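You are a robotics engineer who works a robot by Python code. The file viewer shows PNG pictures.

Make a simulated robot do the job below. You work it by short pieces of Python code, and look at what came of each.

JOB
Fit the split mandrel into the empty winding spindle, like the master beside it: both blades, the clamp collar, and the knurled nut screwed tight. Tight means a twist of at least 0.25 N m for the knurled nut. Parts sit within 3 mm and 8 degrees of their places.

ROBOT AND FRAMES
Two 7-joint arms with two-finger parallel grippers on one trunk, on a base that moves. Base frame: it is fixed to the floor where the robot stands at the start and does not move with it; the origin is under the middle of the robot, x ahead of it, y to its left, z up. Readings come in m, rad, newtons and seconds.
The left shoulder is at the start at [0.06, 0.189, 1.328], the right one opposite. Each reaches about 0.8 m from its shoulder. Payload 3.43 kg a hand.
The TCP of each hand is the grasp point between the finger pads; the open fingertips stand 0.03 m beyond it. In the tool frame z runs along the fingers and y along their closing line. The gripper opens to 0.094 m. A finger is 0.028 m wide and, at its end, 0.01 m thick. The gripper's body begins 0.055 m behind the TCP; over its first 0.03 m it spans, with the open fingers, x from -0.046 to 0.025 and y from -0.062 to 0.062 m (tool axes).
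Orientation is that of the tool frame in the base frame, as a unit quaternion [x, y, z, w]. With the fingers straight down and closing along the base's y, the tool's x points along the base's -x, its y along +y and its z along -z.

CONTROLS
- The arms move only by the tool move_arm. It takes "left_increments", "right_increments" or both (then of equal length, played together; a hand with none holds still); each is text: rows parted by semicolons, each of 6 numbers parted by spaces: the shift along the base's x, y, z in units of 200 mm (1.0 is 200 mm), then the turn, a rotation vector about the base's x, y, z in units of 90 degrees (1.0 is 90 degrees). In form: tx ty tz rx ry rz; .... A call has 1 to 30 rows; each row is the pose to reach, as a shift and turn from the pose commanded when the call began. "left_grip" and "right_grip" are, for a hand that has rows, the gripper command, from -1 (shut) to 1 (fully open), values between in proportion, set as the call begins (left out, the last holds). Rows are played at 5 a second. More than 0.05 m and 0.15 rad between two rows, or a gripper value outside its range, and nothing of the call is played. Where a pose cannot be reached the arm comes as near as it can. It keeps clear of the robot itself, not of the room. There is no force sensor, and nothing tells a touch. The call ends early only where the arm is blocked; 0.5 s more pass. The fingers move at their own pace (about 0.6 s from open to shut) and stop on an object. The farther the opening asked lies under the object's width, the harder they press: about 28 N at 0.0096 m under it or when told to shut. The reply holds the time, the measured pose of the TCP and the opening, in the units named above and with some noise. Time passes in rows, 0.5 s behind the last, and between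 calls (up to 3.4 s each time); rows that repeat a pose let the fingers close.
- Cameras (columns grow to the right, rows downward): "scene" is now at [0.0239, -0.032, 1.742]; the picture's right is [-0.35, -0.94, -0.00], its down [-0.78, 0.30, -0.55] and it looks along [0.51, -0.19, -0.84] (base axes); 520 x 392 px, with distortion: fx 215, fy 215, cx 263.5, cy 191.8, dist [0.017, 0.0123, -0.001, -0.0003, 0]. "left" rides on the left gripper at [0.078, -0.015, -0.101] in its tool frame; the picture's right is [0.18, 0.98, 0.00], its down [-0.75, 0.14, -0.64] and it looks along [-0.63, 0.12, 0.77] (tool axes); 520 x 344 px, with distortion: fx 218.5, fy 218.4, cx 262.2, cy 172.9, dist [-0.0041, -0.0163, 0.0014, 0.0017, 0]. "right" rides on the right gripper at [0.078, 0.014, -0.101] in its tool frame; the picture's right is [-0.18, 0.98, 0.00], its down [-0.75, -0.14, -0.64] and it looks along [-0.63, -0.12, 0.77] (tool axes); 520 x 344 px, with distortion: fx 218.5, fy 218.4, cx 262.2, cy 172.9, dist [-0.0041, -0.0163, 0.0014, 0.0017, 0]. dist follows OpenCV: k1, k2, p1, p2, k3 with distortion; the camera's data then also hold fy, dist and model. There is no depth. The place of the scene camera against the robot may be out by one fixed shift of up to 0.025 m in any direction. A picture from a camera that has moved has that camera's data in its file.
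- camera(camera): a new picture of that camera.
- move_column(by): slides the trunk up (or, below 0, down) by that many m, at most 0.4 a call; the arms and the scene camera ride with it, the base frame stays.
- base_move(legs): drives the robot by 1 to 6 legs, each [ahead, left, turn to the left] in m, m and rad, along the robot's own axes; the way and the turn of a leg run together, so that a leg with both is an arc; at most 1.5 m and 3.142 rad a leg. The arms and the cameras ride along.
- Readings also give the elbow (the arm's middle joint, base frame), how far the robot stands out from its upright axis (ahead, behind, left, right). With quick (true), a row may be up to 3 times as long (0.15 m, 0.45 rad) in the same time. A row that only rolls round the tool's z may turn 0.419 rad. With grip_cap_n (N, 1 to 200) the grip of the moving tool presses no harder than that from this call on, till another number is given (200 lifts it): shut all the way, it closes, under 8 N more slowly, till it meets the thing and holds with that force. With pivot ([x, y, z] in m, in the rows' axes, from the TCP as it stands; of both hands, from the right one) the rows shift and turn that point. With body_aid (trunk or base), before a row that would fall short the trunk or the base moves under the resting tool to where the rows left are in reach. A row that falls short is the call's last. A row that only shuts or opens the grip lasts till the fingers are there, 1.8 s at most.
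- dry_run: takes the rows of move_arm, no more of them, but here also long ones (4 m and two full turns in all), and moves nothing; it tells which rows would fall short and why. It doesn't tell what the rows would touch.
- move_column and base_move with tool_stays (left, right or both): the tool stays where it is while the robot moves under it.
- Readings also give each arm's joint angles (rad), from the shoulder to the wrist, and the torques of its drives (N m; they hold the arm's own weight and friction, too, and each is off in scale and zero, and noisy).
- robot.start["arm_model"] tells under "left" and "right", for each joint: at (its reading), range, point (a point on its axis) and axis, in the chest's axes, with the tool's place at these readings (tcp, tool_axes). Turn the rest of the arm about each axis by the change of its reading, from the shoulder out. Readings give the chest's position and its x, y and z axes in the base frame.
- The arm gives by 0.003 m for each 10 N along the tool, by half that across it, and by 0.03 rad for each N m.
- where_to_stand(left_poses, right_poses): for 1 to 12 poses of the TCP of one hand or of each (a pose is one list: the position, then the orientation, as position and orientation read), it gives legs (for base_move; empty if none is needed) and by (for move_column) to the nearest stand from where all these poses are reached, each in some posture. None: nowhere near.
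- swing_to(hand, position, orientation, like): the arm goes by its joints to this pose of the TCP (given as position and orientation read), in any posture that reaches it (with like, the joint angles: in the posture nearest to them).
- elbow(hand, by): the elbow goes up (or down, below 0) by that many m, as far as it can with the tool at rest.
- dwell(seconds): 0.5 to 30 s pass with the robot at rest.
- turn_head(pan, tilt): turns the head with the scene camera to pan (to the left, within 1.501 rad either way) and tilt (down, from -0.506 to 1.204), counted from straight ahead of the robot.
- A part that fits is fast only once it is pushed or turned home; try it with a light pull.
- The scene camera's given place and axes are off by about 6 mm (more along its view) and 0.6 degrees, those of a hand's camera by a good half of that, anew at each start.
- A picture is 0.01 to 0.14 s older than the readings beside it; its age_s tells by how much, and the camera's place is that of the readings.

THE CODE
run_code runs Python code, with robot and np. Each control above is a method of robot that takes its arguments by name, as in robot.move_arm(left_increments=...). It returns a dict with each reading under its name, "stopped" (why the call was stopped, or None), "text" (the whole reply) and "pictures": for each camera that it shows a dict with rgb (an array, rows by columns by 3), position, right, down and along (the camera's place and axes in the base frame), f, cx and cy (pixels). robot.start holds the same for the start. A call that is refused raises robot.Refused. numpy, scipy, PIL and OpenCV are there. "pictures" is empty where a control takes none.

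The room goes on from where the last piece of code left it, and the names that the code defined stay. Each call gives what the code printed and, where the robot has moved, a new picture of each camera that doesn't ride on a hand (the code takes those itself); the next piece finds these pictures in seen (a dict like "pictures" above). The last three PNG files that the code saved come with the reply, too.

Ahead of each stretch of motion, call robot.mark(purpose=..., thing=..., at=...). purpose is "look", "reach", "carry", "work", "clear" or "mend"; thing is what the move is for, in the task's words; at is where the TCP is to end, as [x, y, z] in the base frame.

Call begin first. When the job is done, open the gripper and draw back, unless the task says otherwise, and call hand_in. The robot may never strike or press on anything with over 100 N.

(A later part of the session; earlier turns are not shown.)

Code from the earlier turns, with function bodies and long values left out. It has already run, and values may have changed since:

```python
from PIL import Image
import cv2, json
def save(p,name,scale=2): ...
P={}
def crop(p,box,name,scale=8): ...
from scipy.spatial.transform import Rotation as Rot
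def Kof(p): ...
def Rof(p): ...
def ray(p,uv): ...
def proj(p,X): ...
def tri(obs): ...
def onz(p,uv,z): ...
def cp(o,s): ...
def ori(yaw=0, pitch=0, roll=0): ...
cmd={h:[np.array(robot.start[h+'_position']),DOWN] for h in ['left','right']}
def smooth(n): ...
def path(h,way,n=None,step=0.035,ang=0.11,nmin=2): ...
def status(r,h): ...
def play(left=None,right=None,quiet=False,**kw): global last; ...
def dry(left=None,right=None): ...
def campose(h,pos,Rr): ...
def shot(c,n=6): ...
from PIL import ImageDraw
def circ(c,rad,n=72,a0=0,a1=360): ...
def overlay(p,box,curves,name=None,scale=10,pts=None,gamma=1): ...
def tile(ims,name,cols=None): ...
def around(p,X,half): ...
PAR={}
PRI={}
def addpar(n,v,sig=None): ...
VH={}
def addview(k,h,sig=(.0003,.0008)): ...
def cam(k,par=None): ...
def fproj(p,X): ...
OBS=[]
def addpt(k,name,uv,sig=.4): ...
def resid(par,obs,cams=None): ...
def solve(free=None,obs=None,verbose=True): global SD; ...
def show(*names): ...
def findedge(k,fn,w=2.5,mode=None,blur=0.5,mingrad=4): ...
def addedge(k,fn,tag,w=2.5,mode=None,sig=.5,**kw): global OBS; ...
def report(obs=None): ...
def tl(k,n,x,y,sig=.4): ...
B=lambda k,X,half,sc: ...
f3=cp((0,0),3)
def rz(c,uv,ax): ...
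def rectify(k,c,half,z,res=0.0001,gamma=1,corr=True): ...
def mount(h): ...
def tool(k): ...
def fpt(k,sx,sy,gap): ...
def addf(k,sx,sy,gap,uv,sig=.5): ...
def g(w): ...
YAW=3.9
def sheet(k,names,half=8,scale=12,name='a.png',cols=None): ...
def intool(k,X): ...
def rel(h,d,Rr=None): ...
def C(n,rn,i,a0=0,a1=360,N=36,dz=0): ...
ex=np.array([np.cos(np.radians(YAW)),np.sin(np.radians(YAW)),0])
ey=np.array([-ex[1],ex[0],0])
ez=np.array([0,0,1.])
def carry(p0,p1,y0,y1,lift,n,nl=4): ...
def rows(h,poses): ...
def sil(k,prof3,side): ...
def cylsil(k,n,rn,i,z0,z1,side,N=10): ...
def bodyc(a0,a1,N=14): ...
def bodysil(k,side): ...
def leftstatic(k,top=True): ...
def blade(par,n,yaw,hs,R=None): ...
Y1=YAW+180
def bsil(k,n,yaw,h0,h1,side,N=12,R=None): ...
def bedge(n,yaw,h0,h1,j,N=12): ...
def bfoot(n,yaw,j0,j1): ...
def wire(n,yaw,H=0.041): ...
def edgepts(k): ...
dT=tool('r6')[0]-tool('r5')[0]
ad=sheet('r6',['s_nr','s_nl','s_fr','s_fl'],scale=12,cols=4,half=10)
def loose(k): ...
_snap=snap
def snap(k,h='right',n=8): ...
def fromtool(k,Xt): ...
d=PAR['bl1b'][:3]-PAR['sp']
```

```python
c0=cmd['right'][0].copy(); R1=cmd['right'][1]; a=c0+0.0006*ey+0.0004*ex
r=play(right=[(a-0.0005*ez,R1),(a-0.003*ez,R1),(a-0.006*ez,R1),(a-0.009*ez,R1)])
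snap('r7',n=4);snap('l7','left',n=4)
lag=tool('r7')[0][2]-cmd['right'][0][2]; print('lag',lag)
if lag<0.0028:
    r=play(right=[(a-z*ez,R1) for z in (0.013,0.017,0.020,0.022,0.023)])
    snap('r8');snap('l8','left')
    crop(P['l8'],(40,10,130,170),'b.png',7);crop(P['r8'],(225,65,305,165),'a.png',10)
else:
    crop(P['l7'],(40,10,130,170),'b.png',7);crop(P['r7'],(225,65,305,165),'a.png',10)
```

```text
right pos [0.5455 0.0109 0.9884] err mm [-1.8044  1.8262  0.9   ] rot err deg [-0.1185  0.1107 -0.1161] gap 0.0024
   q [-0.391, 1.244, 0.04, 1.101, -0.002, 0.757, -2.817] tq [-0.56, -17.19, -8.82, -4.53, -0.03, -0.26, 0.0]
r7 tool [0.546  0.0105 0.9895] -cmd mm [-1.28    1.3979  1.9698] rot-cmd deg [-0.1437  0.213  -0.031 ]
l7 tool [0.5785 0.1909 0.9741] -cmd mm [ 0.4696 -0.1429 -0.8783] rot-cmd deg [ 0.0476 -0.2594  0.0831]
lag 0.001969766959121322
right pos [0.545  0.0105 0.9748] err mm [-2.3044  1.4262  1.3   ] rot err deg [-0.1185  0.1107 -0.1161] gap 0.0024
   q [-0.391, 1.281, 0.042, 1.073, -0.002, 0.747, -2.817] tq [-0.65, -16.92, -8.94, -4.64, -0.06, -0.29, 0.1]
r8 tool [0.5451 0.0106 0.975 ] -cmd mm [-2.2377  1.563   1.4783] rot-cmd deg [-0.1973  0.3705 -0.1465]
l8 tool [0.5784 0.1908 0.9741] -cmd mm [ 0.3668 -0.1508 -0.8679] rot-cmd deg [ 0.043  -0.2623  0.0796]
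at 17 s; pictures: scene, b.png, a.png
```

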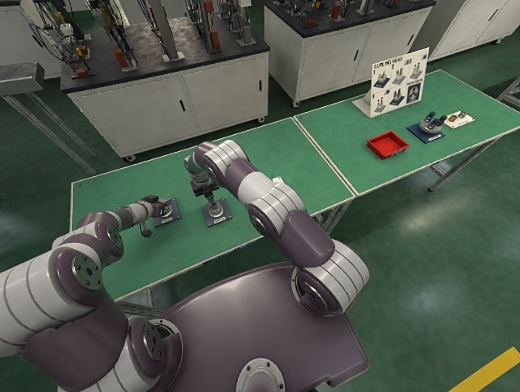

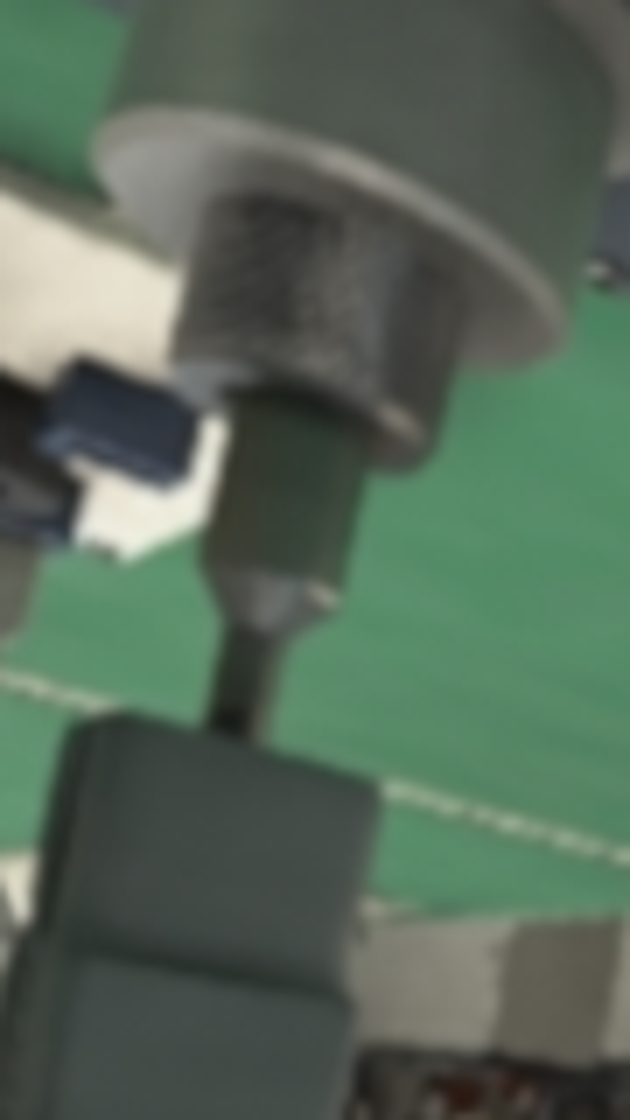

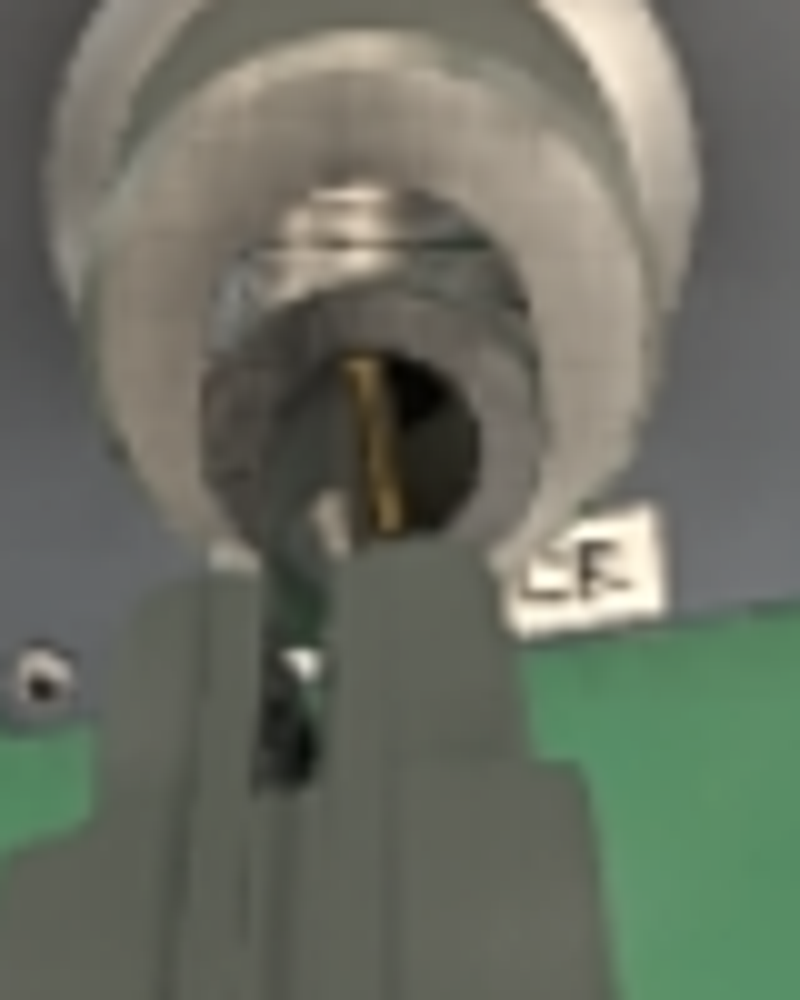

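```python
robot.mark(purpose='work',thing='first blade',at=[0.5455,0.0105,0.972])
r=play(right=[rel('right',-0.0015*ez),rel('right',-0.003*ez)])
snap('r9');snap('l9','left')
def sideview(k,ax,z0,z1,half=0.025,res=0.0001,gamma=.8):
    cm=cam(k); d=np.r_[np.array(ax[:2])-cm['position'][:2],0]; d/=np.linalg.norm(d); v=np.array([d[1],-d[0],0])
    zs=np.arange(z1,z0,-res); us=np.arange(-half,half,res)
    X=np.r_[ax[:2],0]+us[None,:,None]*v+zs[:,None,None]*ez
    uv=fproj(cm,X.reshape(-1,3)).reshape(len(zs),len(us),2).astype(np.float32)
    im=cv2.remap(P[k]['f32'],uv[...,0],uv[...,1],cv2.INTER_CUBIC).clip(0,255)
    im=Image.fromarray((255*(im/255)**gamma).astype(np.uint8)); dr=ImageDraw.Draw(im)
    for z in np.arange(np.ceil(z0*200)/200,z1,0.005):
        y=(z1-z)/res; dr.line([(0,y),(25,y)],fill='red'); dr.text((28,y-5),'%d'%round(z*1000),fill='red');dr.line([(im.width-40,y),(im.width,y)],fill='red')
    for y in range(0,im.height,40): dr.line([(half/res,y),(half/res,y+6)],fill='red')
    return im
for k in ['l8','l9']: leftstatic(k,top=False); solve(['v_'+k],verbose=False)
c=cam('r5');a_=onz(c,f3(344,180),0.8335);b_=onz(c,f3(134,240),0.8335);u=(b_-a_)/np.linalg.norm(b_-a_);mc=(a_+b_)/2+0.0515*np.array([u[1],-u[0],0]);print(mc,u,np.linalg.norm(b_-a_))
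tile([sideview('l8',PAR['sp'],0.87,0.99),sideview('l9',PAR['sp'],0.87,0.99),sideview('l9',mc,0.87,0.99)],'a.png')
```

```text
right pos [0.5455 0.0112 0.9751] err mm [-1.8044  2.1262  4.6   ] rot err deg [-0.1185  0.1107 -0.1161] gap 0.0024
   q [-0.391, 1.285, 0.042, 1.07, -0.002, 0.745, -2.815] tq [-1.06, -14.53, -7.86, -4.3, 0.08, -0.4, 0.01]
r9 tool [0.5461 0.0107 0.9738] -cmd mm [-1.2338  1.6485  3.3347] rot-cmd deg [-0.0934  0.2545 -0.149 ]
l9 tool [0.578  0.1908 0.9744] -cmd mm [-0.0255 -0.2464 -0.6303] rot-cmd deg [ 0.0472 -0.2838  0.0813]
[0.6308 0.2337 0.8335] [-0.0789  0.9969  0.    ] 0.10172853656685232
at 18 s; pictures: scene, a.png
```

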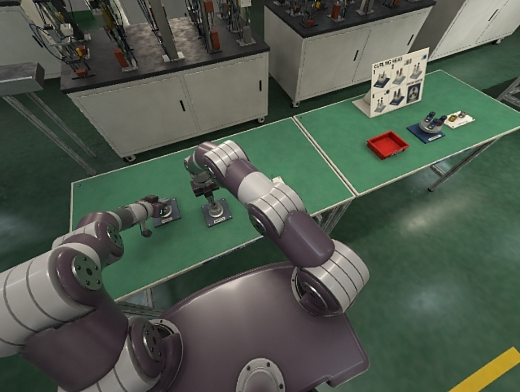

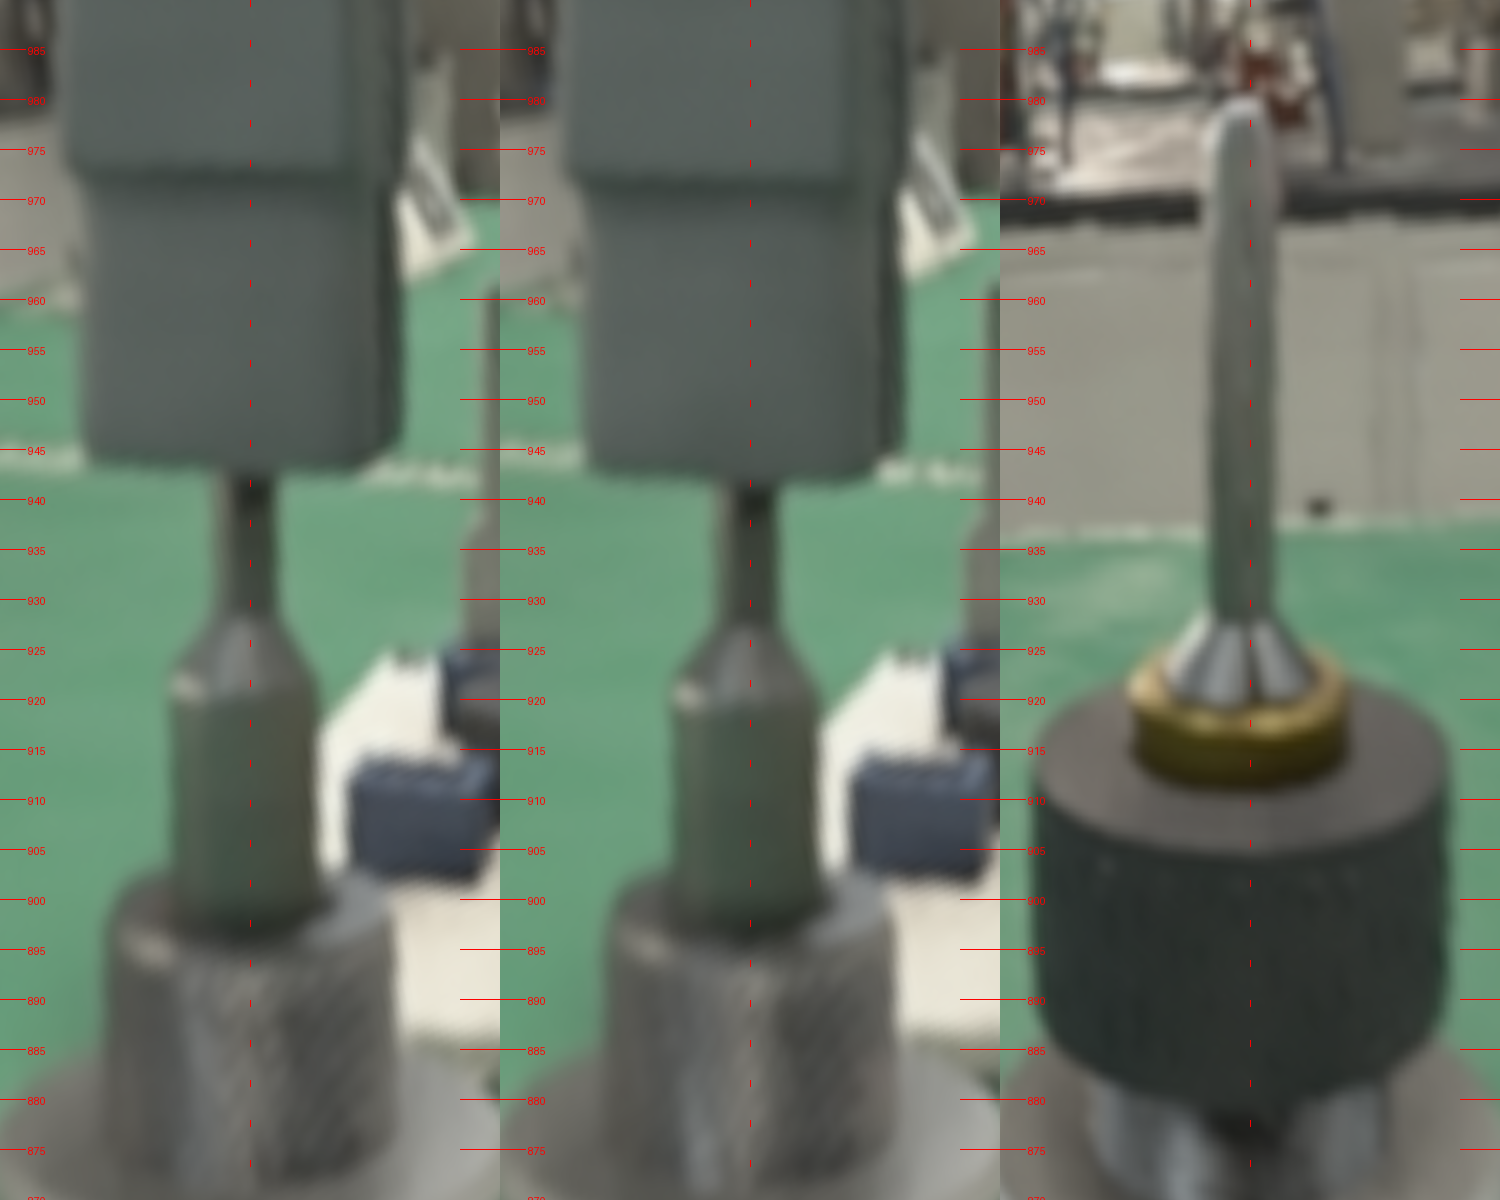

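```python
robot.mark(purpose='clear',thing='first blade',at=[0.546,0.0105,1.02])
p0=cmd['right'][0].copy()
r=play(right=[(p0+0.002*ez,ori(Y1)),(p0+0.003*ez,ori(Y1))],right_grip=g(0.026),quiet=True)
print(r['right_finger_gap'])
off=np.array([-0.0012,0.0010,0.0010])
tgt=np.r_[PAR['tipR'][:2],0.970]-off
p0=cmd['right'][0].copy()
def hop(p0,p1,y0,y1,zc,n,nl=3,hold=0.45):
    """rise straight to zc, then go over to p1 turning from y0 to y1, sinking in the later part"""
    out=[(np.r_[p0[:2],p0[2]+(zc-p0[2])*(i/nl)**1.2],ori(y0)) for i in range(1,nl+1)]
    for i in range(1,n+1):
        t=i/n; s=t*t*(3-2*t); p=p0+(p1-p0)*s; u=np.clip((t-hold)/(1-hold),0,1); u=u*u*(3-2*u)
        p[2]=zc+(p1[2]-zc)*u; out.append((p,ori(y0+(y1-y0)*t)))
    return out
pp=hop(p0,tgt,Y1,YAW,1.022,22)
robot.mark(purpose='reach',thing='second blade',at=[float(PAR['tipR'][0]),float(PAR['tipR'][1]),0.9475])
r=play(right=pp+[pp[-1]])
snap('r10');snap('l10','left');leftstatic('l10',top=False); solve(['v_l10'],verbose=False)
ad=sheet('r10',['t_nr','t_fr','t_fl','t_nl','tipR','col'],scale=14,cols=3,half=9)
save(P['r10'],'b.png',3)
tile([sideview('l10',PAR['sp'],0.87,0.99),sideview('l10',mc,0.87,0.99)],'c.png')
```

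```text
0.0265
right pos [ 0.5926 -0.2905  0.9698] err mm [-0.8169  1.0008  0.8   ] rot err deg [-0.0039  0.1146  0.1131] gap 0.0265
   q [0.188, 1.344, 0.049, 0.929, -0.002, 0.82, -0.257] tq [-0.52, -17.15, -8.59, -4.82, -0.11, -0.11, 0.09]
r10 tool [ 0.5916 -0.2908  0.9694] -cmd mm [-1.7904  0.6816  0.4471] rot-cmd deg [-0.0933 -0.0233 -0.1266]
l10 tool [0.5772 0.19   0.975 ] -cmd mm [-0.7705 -1.01    0.04  ] rot-cmd deg [ 0.047  -0.2171  0.1512]
at 25 s; pictures: scene, a.png, b.png, c.png
```

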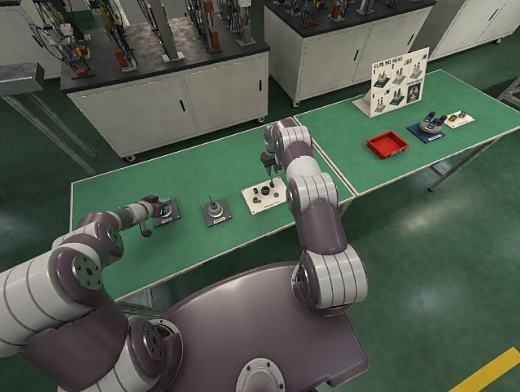

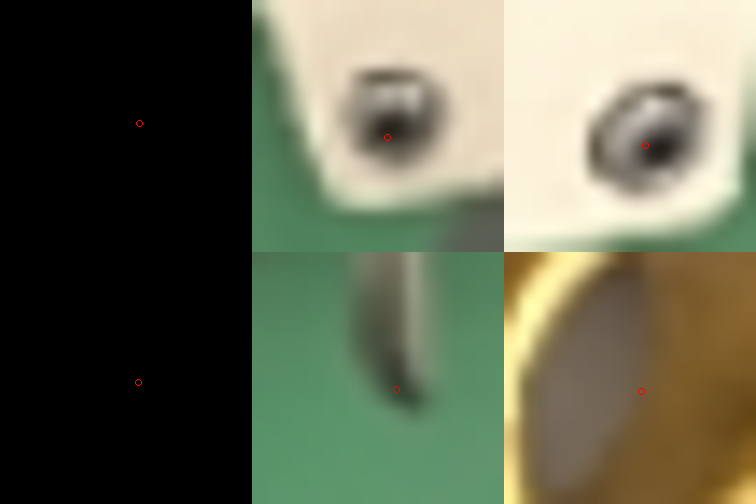

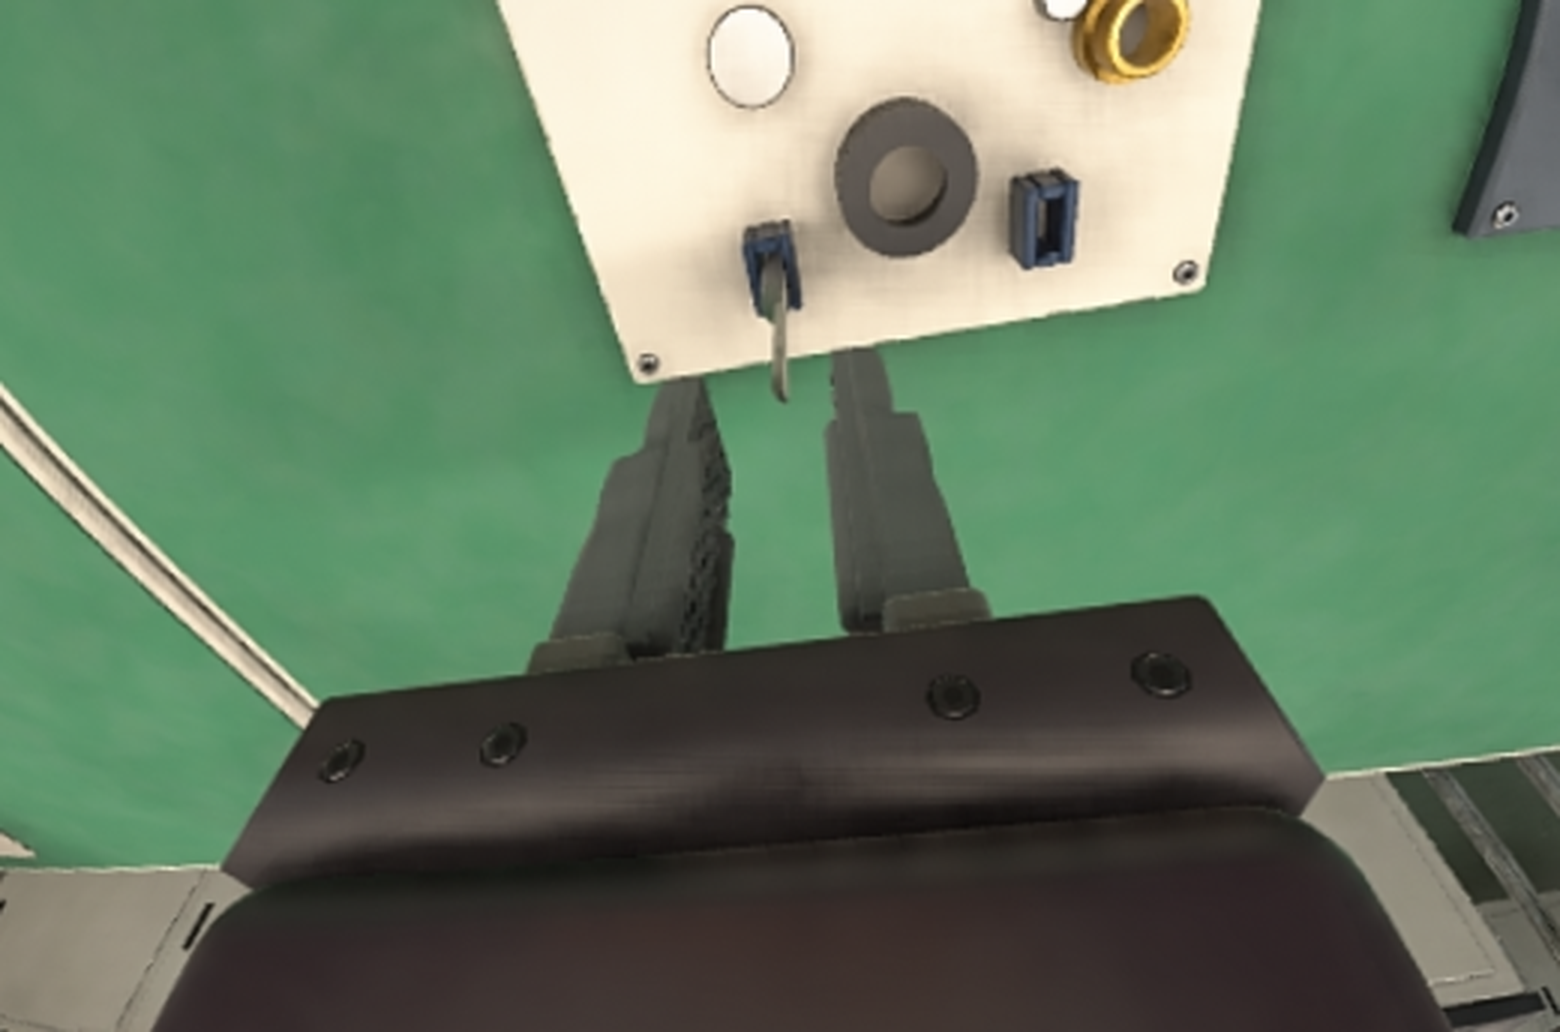

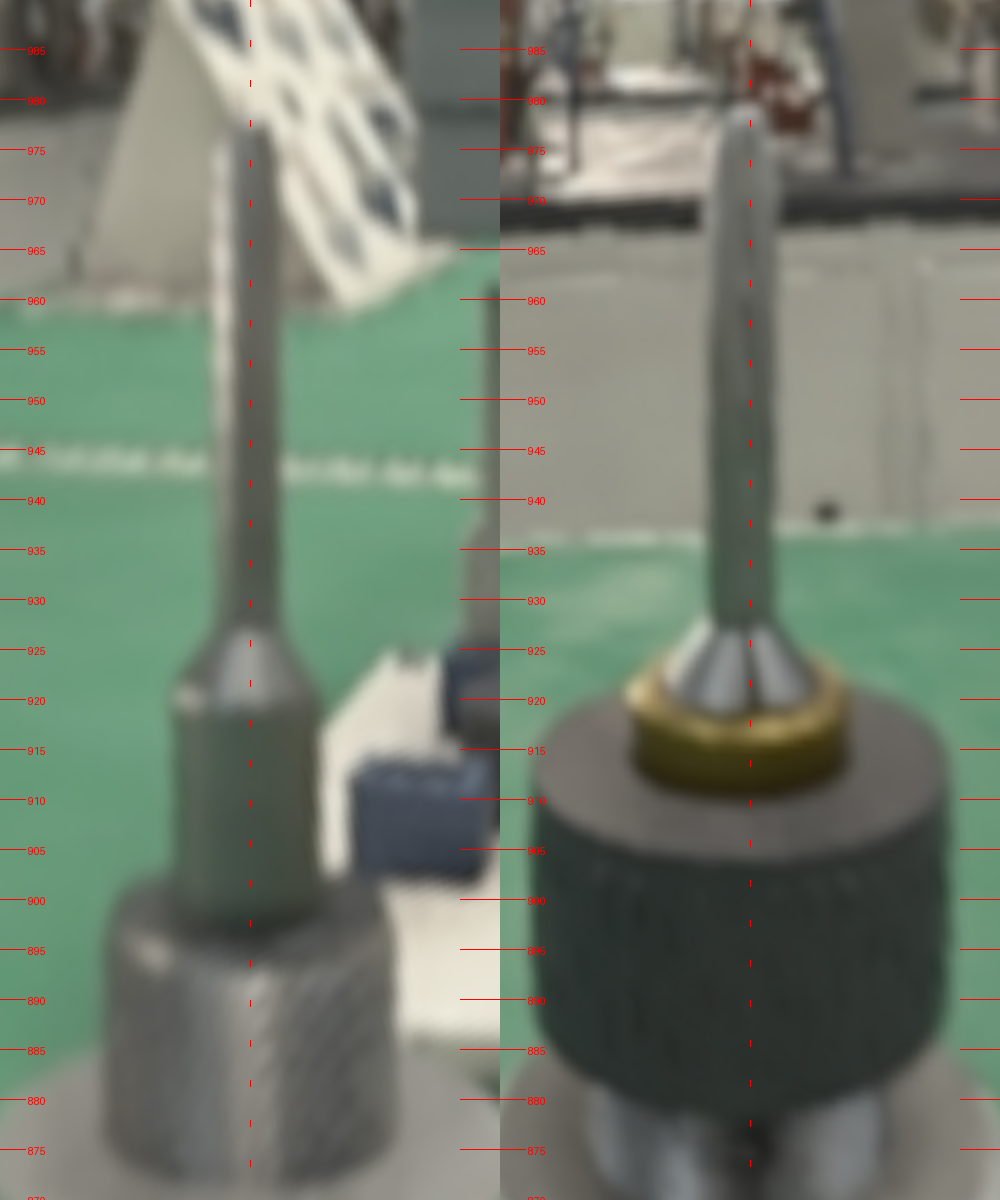

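```python
ad('t_fr',390,129);ad('t_fl',657,148);ad('tipR',405,398,.6);addpt('r10','s_fr',f3(1505,214),.5)
solve(['v_r10'],verbose=False)
addedge('r10',C('nut','nut_r',1),'nut_in',w=1.5);addedge('r10',C('nut','nut_r',0,-70,100),'nut_out',w=1.5)
OLD={'l6','r6','l5','l8','l9'}
import time;t0=time.time()
solve([n for n in PAR if n not in('col_fz','v_r4','v_r7','v_l7','v_r8','v_r9')]);print(time.time()-t0)
show('tipR','nut','col','sp','v_r10');print(intool('r10',PAR['tipR'])*1000, intool('r3',PAR['tipL'])*1000,intool('r2',PAR['tipL'])*1000)
tile([overlay(cam('r10'),(235,65,295,145),[[PAR['tipR']],np.array([PAR['tipR'],PAR['tipR']-[0,0,.1]])],None,10),overlay(cam('r2'),(235,65,295,145),[[PAR['tipL']],np.array([PAR['tipL'],PAR['tipL']-[0,0,.1]])],None,10)],'a.png')
```

```text
cost 139.41033748258994 n 1115
12.500367403030396
tipR [ 592.41 -290.52  928.81] +- [0.76 0.73 1.18]
nut [ 567.88 -249.86  851.94] +- [0.57 0.53 1.26]
col [ 535.97 -185.44  850.39] +- [0.47 0.45 1.18]
sp [546.61   8.5  899.28] +- [0.42 0.47 0.83]
v_r10 [-0.48  0.16 -0.22 -0.29  0.86 -0.39] +- [0.62 0.56 0.64 1.41 1.33 1.26]
[-0.8372  0.6719 40.9367] [ 0.0733  0.6454 -3.6508] [-1.269  -0.2904 45.5629]
at 25 s; pictures: a.png
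```

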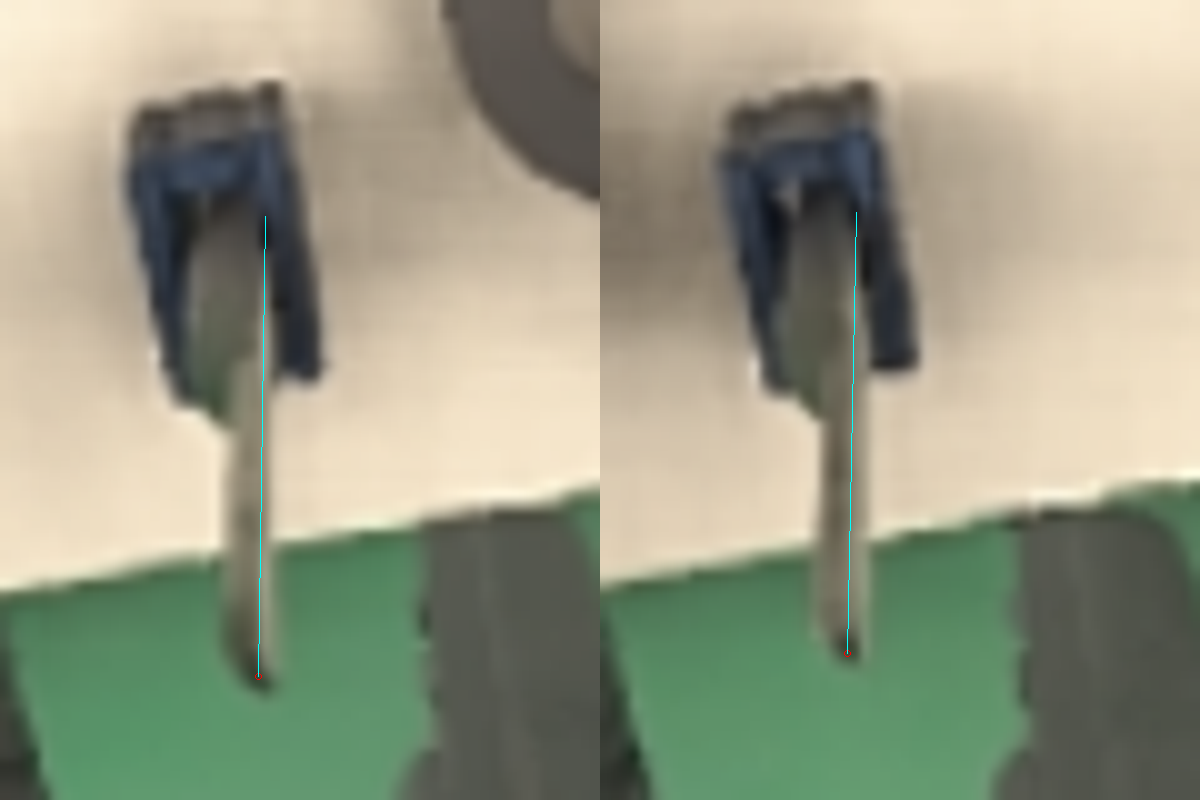

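```python
r=play(right=path('right',[rel('right',[0.0004,0,-0.0237])],n=4))
snap('r11',n=4)
r=play(right=[rel('right',[0,0,0])],right_grip=-1)
snap('r12',n=4)
tile([overlay(cam(k),(225,65,305,175),[],None,8) for k in ['r11','r12']],'a.png')
```

```text
right pos [ 0.5933 -0.2902  0.9477] err mm [-0.5169  1.3008  2.4   ] rot err deg [-0.0039  0.1146  0.1131] gap 0.0265
   q [0.188, 1.417, 0.04, 0.867, -0.002, 0.815, -0.257] tq [-0.42, -17.28, -9.15, -4.52, -0.09, -0.14, 0.02]
r11 tool [ 0.5925 -0.2902  0.9465] -cmd mm [-1.3358  1.3228  1.2431] rot-cmd deg [-0.0853  0.1248 -0.0339]
right pos [ 0.5937 -0.2901  0.9477] err mm [-0.1169  1.4008  2.4   ] rot err deg [-0.0078  0.2291  0.1131] gap 0.0022
   q [0.187, 1.422, 0.038, 0.86, -0.003, 0.82, -0.255] tq [-0.61, -17.39, -8.79, -4.51, -0.07, -0.13, 0.05]
r12 tool [ 0.5929 -0.2901  0.9466] -cmd mm [-0.9472  1.3614  1.2625] rot-cmd deg [-0.1182  0.1878 -0.0363]
at 27 s; pictures: scene, a.png
```

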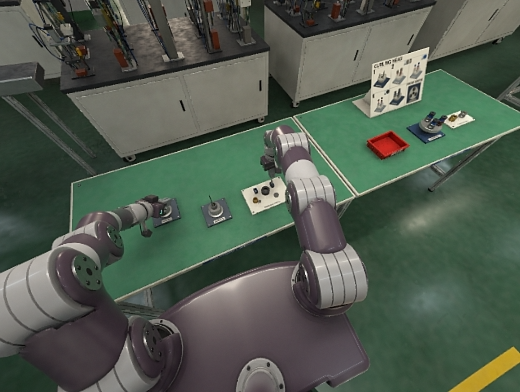

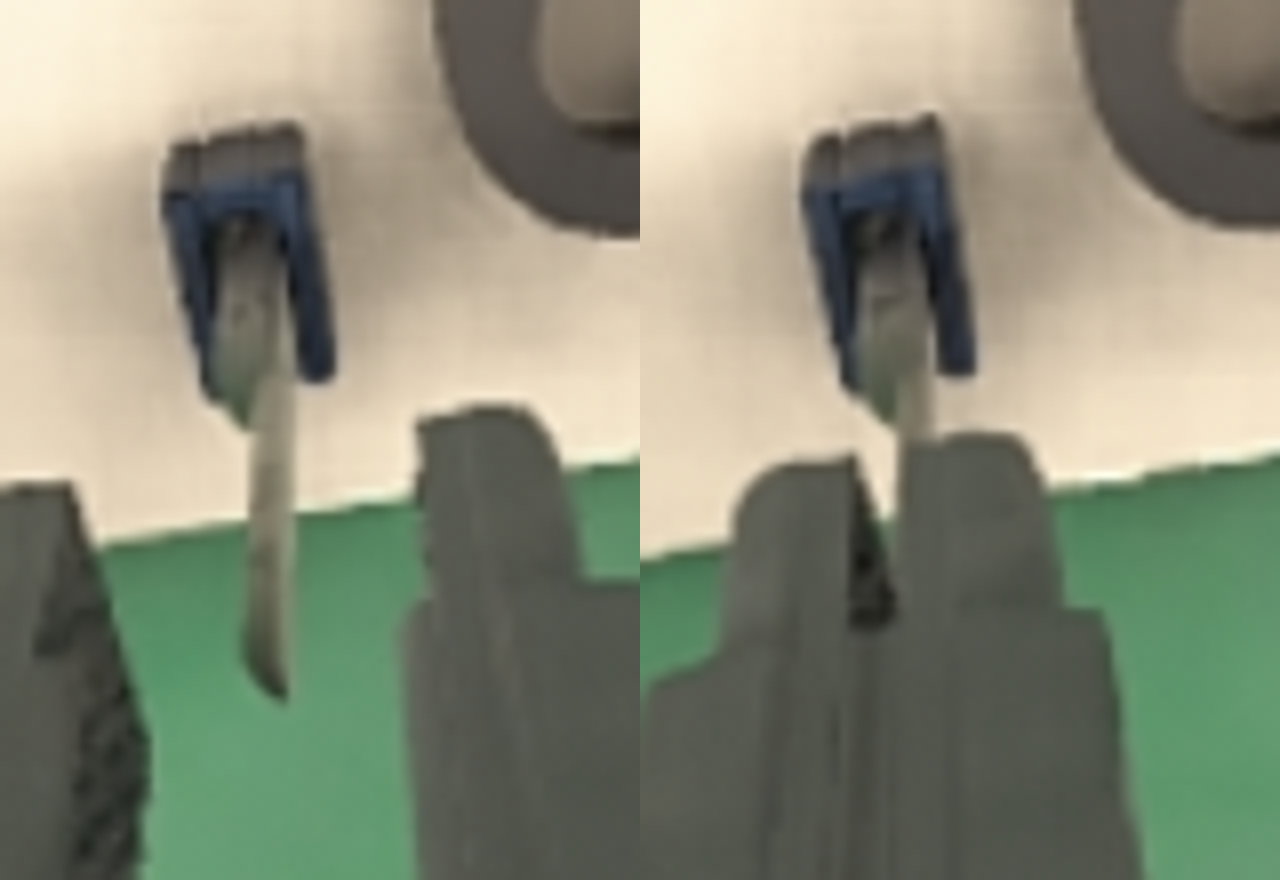

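```python
off=np.array([-0.0014,0.0014,0.0008])
hover2=np.r_[PAR['sp'][:2],1.026]-0.006*ey
robot.mark(purpose='carry',thing='second blade',at=[float(PAR['sp'][0]),float(PAR['sp'][1]-0.002),1.008])
pp=carry(cmd['right'][0].copy(),hover2-off,YAW,YAW,0.036,16)
r=play(right=pp+[pp[-1]])
snap('r13');snap('l13','left');leftstatic('l13',top=False); solve(['v_l13'],verbose=False)
ad=sheet('r13',['s_nr','s_nl','s_fr','s_fl','t_nl','col'],scale=12,cols=3,half=10)
overlay(cam('r13'),(235,55,300,150),[C('sp','sp_r',1)(PAR)],'b.png',12,gamma=.8)
sideview('l13',PAR['sp'],0.885,1.02).save('c.png')
```

```text
right pos [0.5477 0.0034 1.026 ] err mm [-0.7139  2.289   0.8   ] rot err deg [-0.0039  0.1146  0.1131] gap 0.0022
   q [-0.375, 1.108, 0.124, 1.114, -0.002, 0.798, 0.307] tq [-0.26, -16.49, -9.08, -4.8, -0.03, -0.06, 0.0]
r13 tool [0.547  0.0021 1.0259] -cmd mm [-1.409   0.9442  0.7012] rot-cmd deg [-0.1584 -0.055   0.0112]
l13 tool [0.5787 0.1909 0.9751] -cmd mm [ 0.7188 -0.0597  0.0875] rot-cmd deg [ 0.022  -0.1256 -0.0244]
at 32 s; pictures: scene, a.png, b.png, c.png
```

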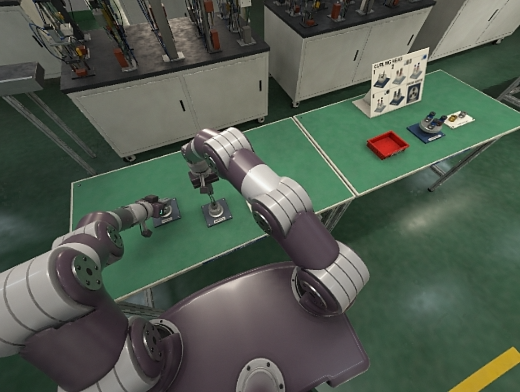

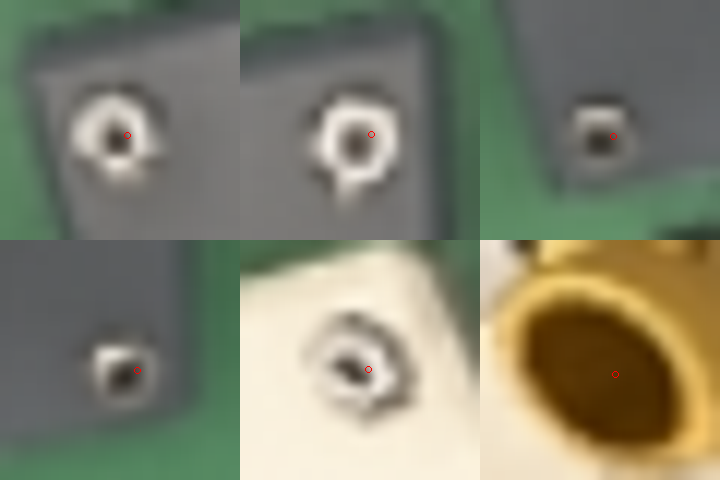

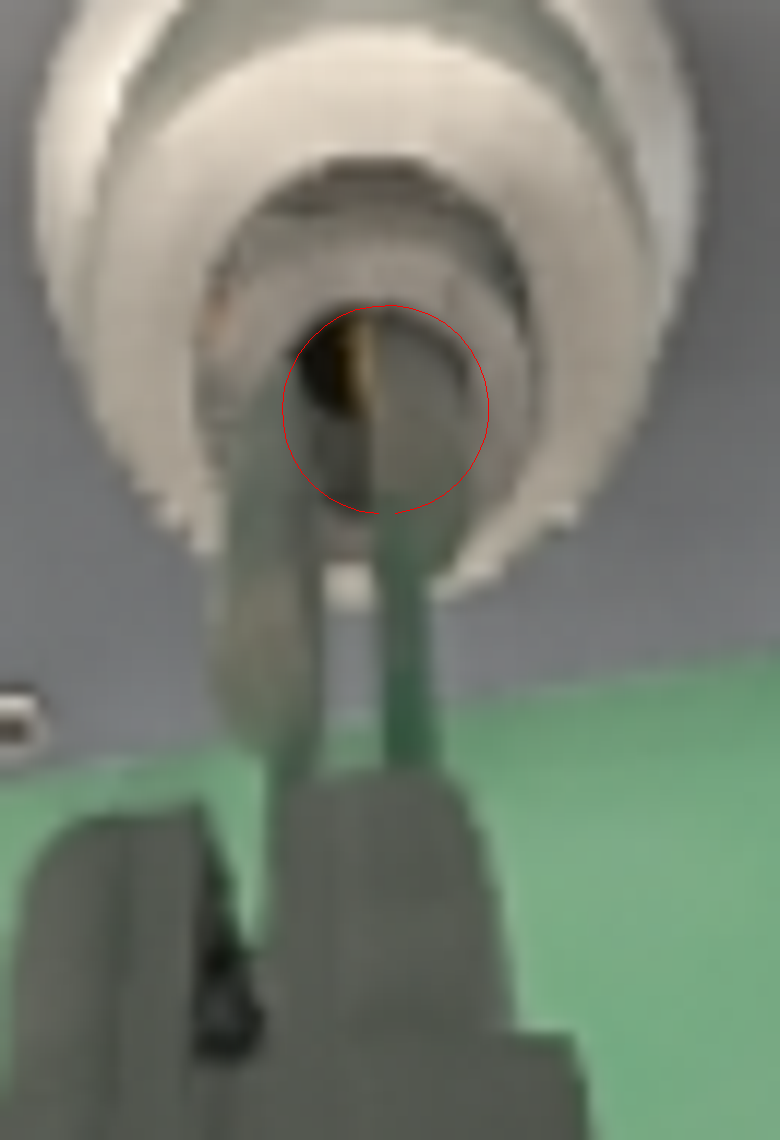

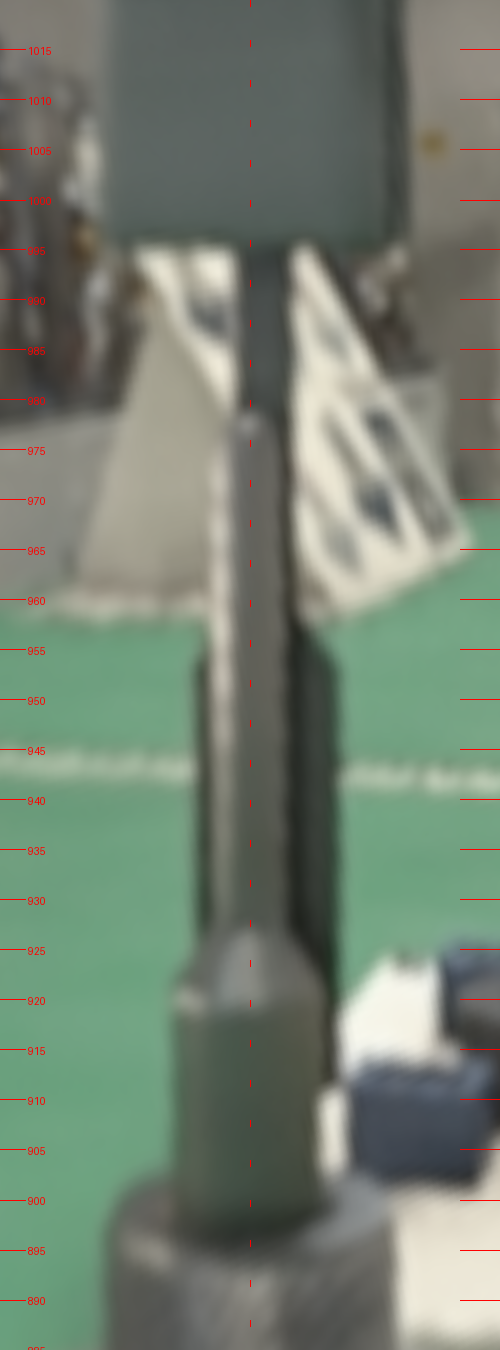

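```python
ad('s_nr',117,139);ad('s_nl',357,146);ad('s_fr',600,143);ad('s_fl',123,376);ad('t_nl',351,371)
solve(['v_r13'],verbose=False)
addedge('r13',C('sp','sp_r',1,170,240,10),'bore',w=1.2)
b0=fromtool('r13',[0,0.0017,0.1165]);print(b0)
addpar('bl2',np.r_[b0,0,0],[.003,.003,.001,.02,.02]); addpar('pin_r',[0.0033],.0004)
def psil(k,n,yaw,h0,h1,side,N=8): return lambda par:sil(k,blade(par,n,yaw,np.linspace(h0,h1,N),par['pin_r'][0]),side)
def fitb2(kr,kl,n,hl0,hp):
    for it in range(2):
        for sd in (1,-1):
            addedge(kl,bsil(kl,n,YAW,hl0,0.040,sd),'bl%d'%sd,w=1.8,mingrad=3)
            if hp: addedge(kl,psil(kl,n,YAW,hp[0],hp[1],sd),'pin%d'%sd,w=1.5,mingrad=3)
        addedge(kr,bsil(kr,n,YAW,0.008,0.036,-1),'bl-1',w=1.2); addedge(kr,bsil(kr,n,YAW,0.002,0.018,1,N=8),'bl1',w=1.2)
        solve([n,'v_'+kr,'v_'+kl,'pin_r'],[o for o in OBS if o['k'] in(kr,kl)],verbose=False)
    show(n,'pin_r');d=PAR[n][:3]-PAR['sp'];print('foot along,across,up',d@ex*1000,d@ey*1000,d[2]*1000,'in tool',intool(kr,PAR[n][:3])*1000)
    report([o for o in OBS if o['k'] in(kr,kl)])
fitb2('r13','l13','bl2',0.020,(0.073,0.083))
overlay(cam('l13'),(40,40,120,190),wire('bl2',YAW),'b.png',8,gamma=.8,pts=edgepts('l13'))
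overlay(cam('r13'),(240,70,290,130),wire('bl2',YAW)+[C('sp','sp_r',1)(PAR),np.array([PAR['sp']-ex*.009-ez*.002,PAR['sp']+ex*.009-ez*.002])],'a.png',18,gamma=.8,pts=edgepts('r13'));
```

```text
[0.5467 0.0047 0.909 ]
bl2 [546.47   4.12 908.97 -33.02  -6.71] +- [0.18 0.31 1.   9.83 4.26]
pin_r [3.24] +- [0.08]
foot along,across,up -0.43159269446697673 -4.361999256921829 9.693570925601524 in tool [  0.554    1.1377 116.9463]
l13 boss1 10 rms px 0.15 | l13 bodysil1 7 rms px 0.27 | l13 boss-1 10 rms px 0.07 | l13 bodysil-1 8 rms px 0.38 | l13 body1 9 rms px 0.35 | l13 body2 14 rms px 0.27 | r13 s_nr 2 rms px 0.21 | r13 s_nl 2 rms px 0.51 | r13 s_fr 2 rms px 0.33 | r13 s_fl 2 rms px 0.23 | r13 t_nl 2 rms px 0.22 | r13 bore 8 rms px 0.36 | l13 bl1 12 rms px 0.21 | l13 pin1 8 rms px 0.30 | l13 bl-1 12 rms px 0.20 | l13 pin-1 8 rms px 0.24 | r13 bl-1 12 rms px 0.32 | r13 bl1 8 rms px 0.17 |
at 32 s; pictures: b.png, a.png
```

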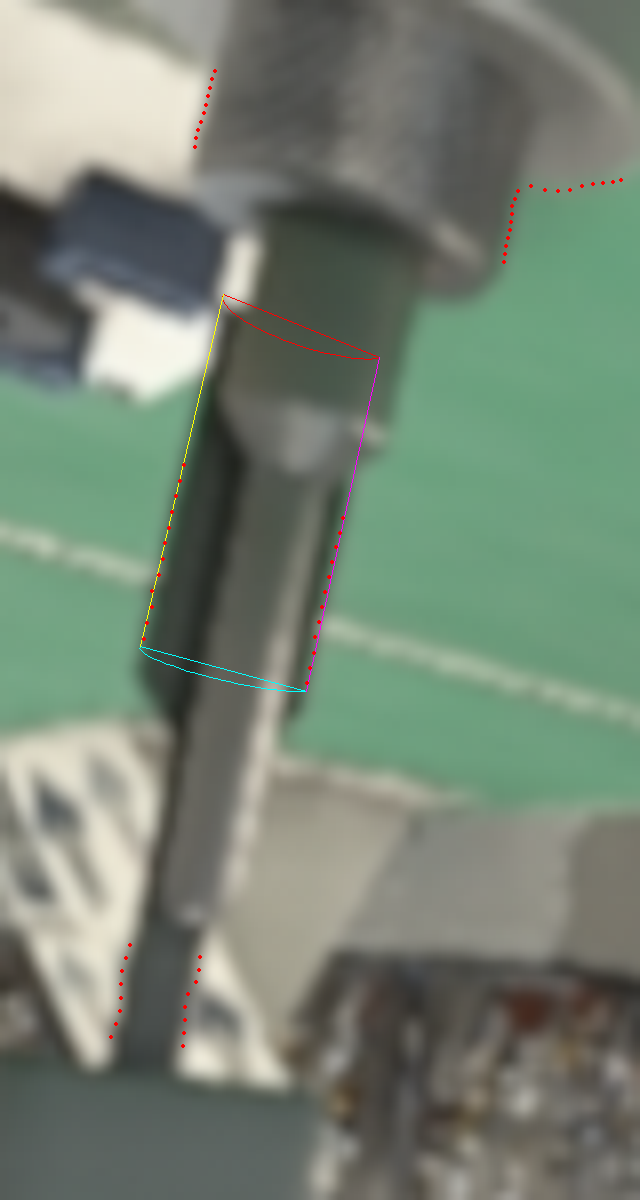

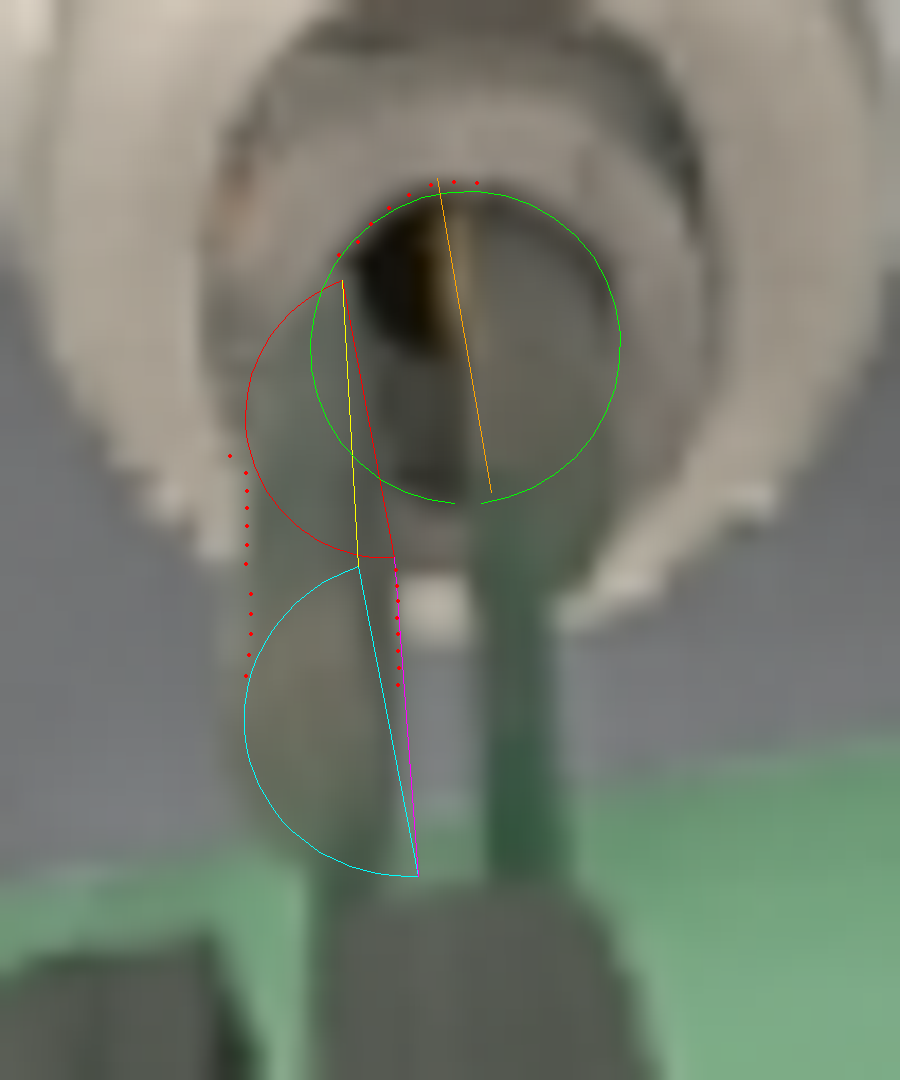

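```python
r=play(right=path('right',[rel('right',0.0038*ey+0.0003*ex-0.0078*ez)],n=4))
snap('r14');snap('l14','left');leftstatic('l14',top=False); solve(['v_l14'],verbose=False)
ad=sheet('r14',['s_nr','s_nl','s_fr','s_fl','t_nl'],scale=12,cols=3,half=10)
overlay(cam('r14'),(240,70,290,130),[],'b.png',18,gamma=.8)
sideview('l14',PAR['sp'],0.885,1.02).save('c.png')
```

```text
right pos [0.5462 0.0056 1.0179] err mm [-2.2547  0.6774  0.5   ] rot err deg [-0.0078  0.2291  0.1131] gap 0.0022
   q [-0.382, 1.127, 0.126, 1.098, -0.002, 0.791, 0.312] tq [-0.39, -16.65, -8.79, -4.86, -0.13, -0.14, 0.02]
r14 tool [0.5466 0.0063 1.0174] -cmd mm [-1.8642  1.4036 -0.0038] rot-cmd deg [-0.1071  0.0154  0.0702]
l14 tool [0.5787 0.1909 0.9751] -cmd mm [ 0.7197 -0.0571  0.0841] rot-cmd deg [ 0.0252 -0.1256 -0.0236]
at 33 s; pictures: scene, a.png, b.png, c.png
```

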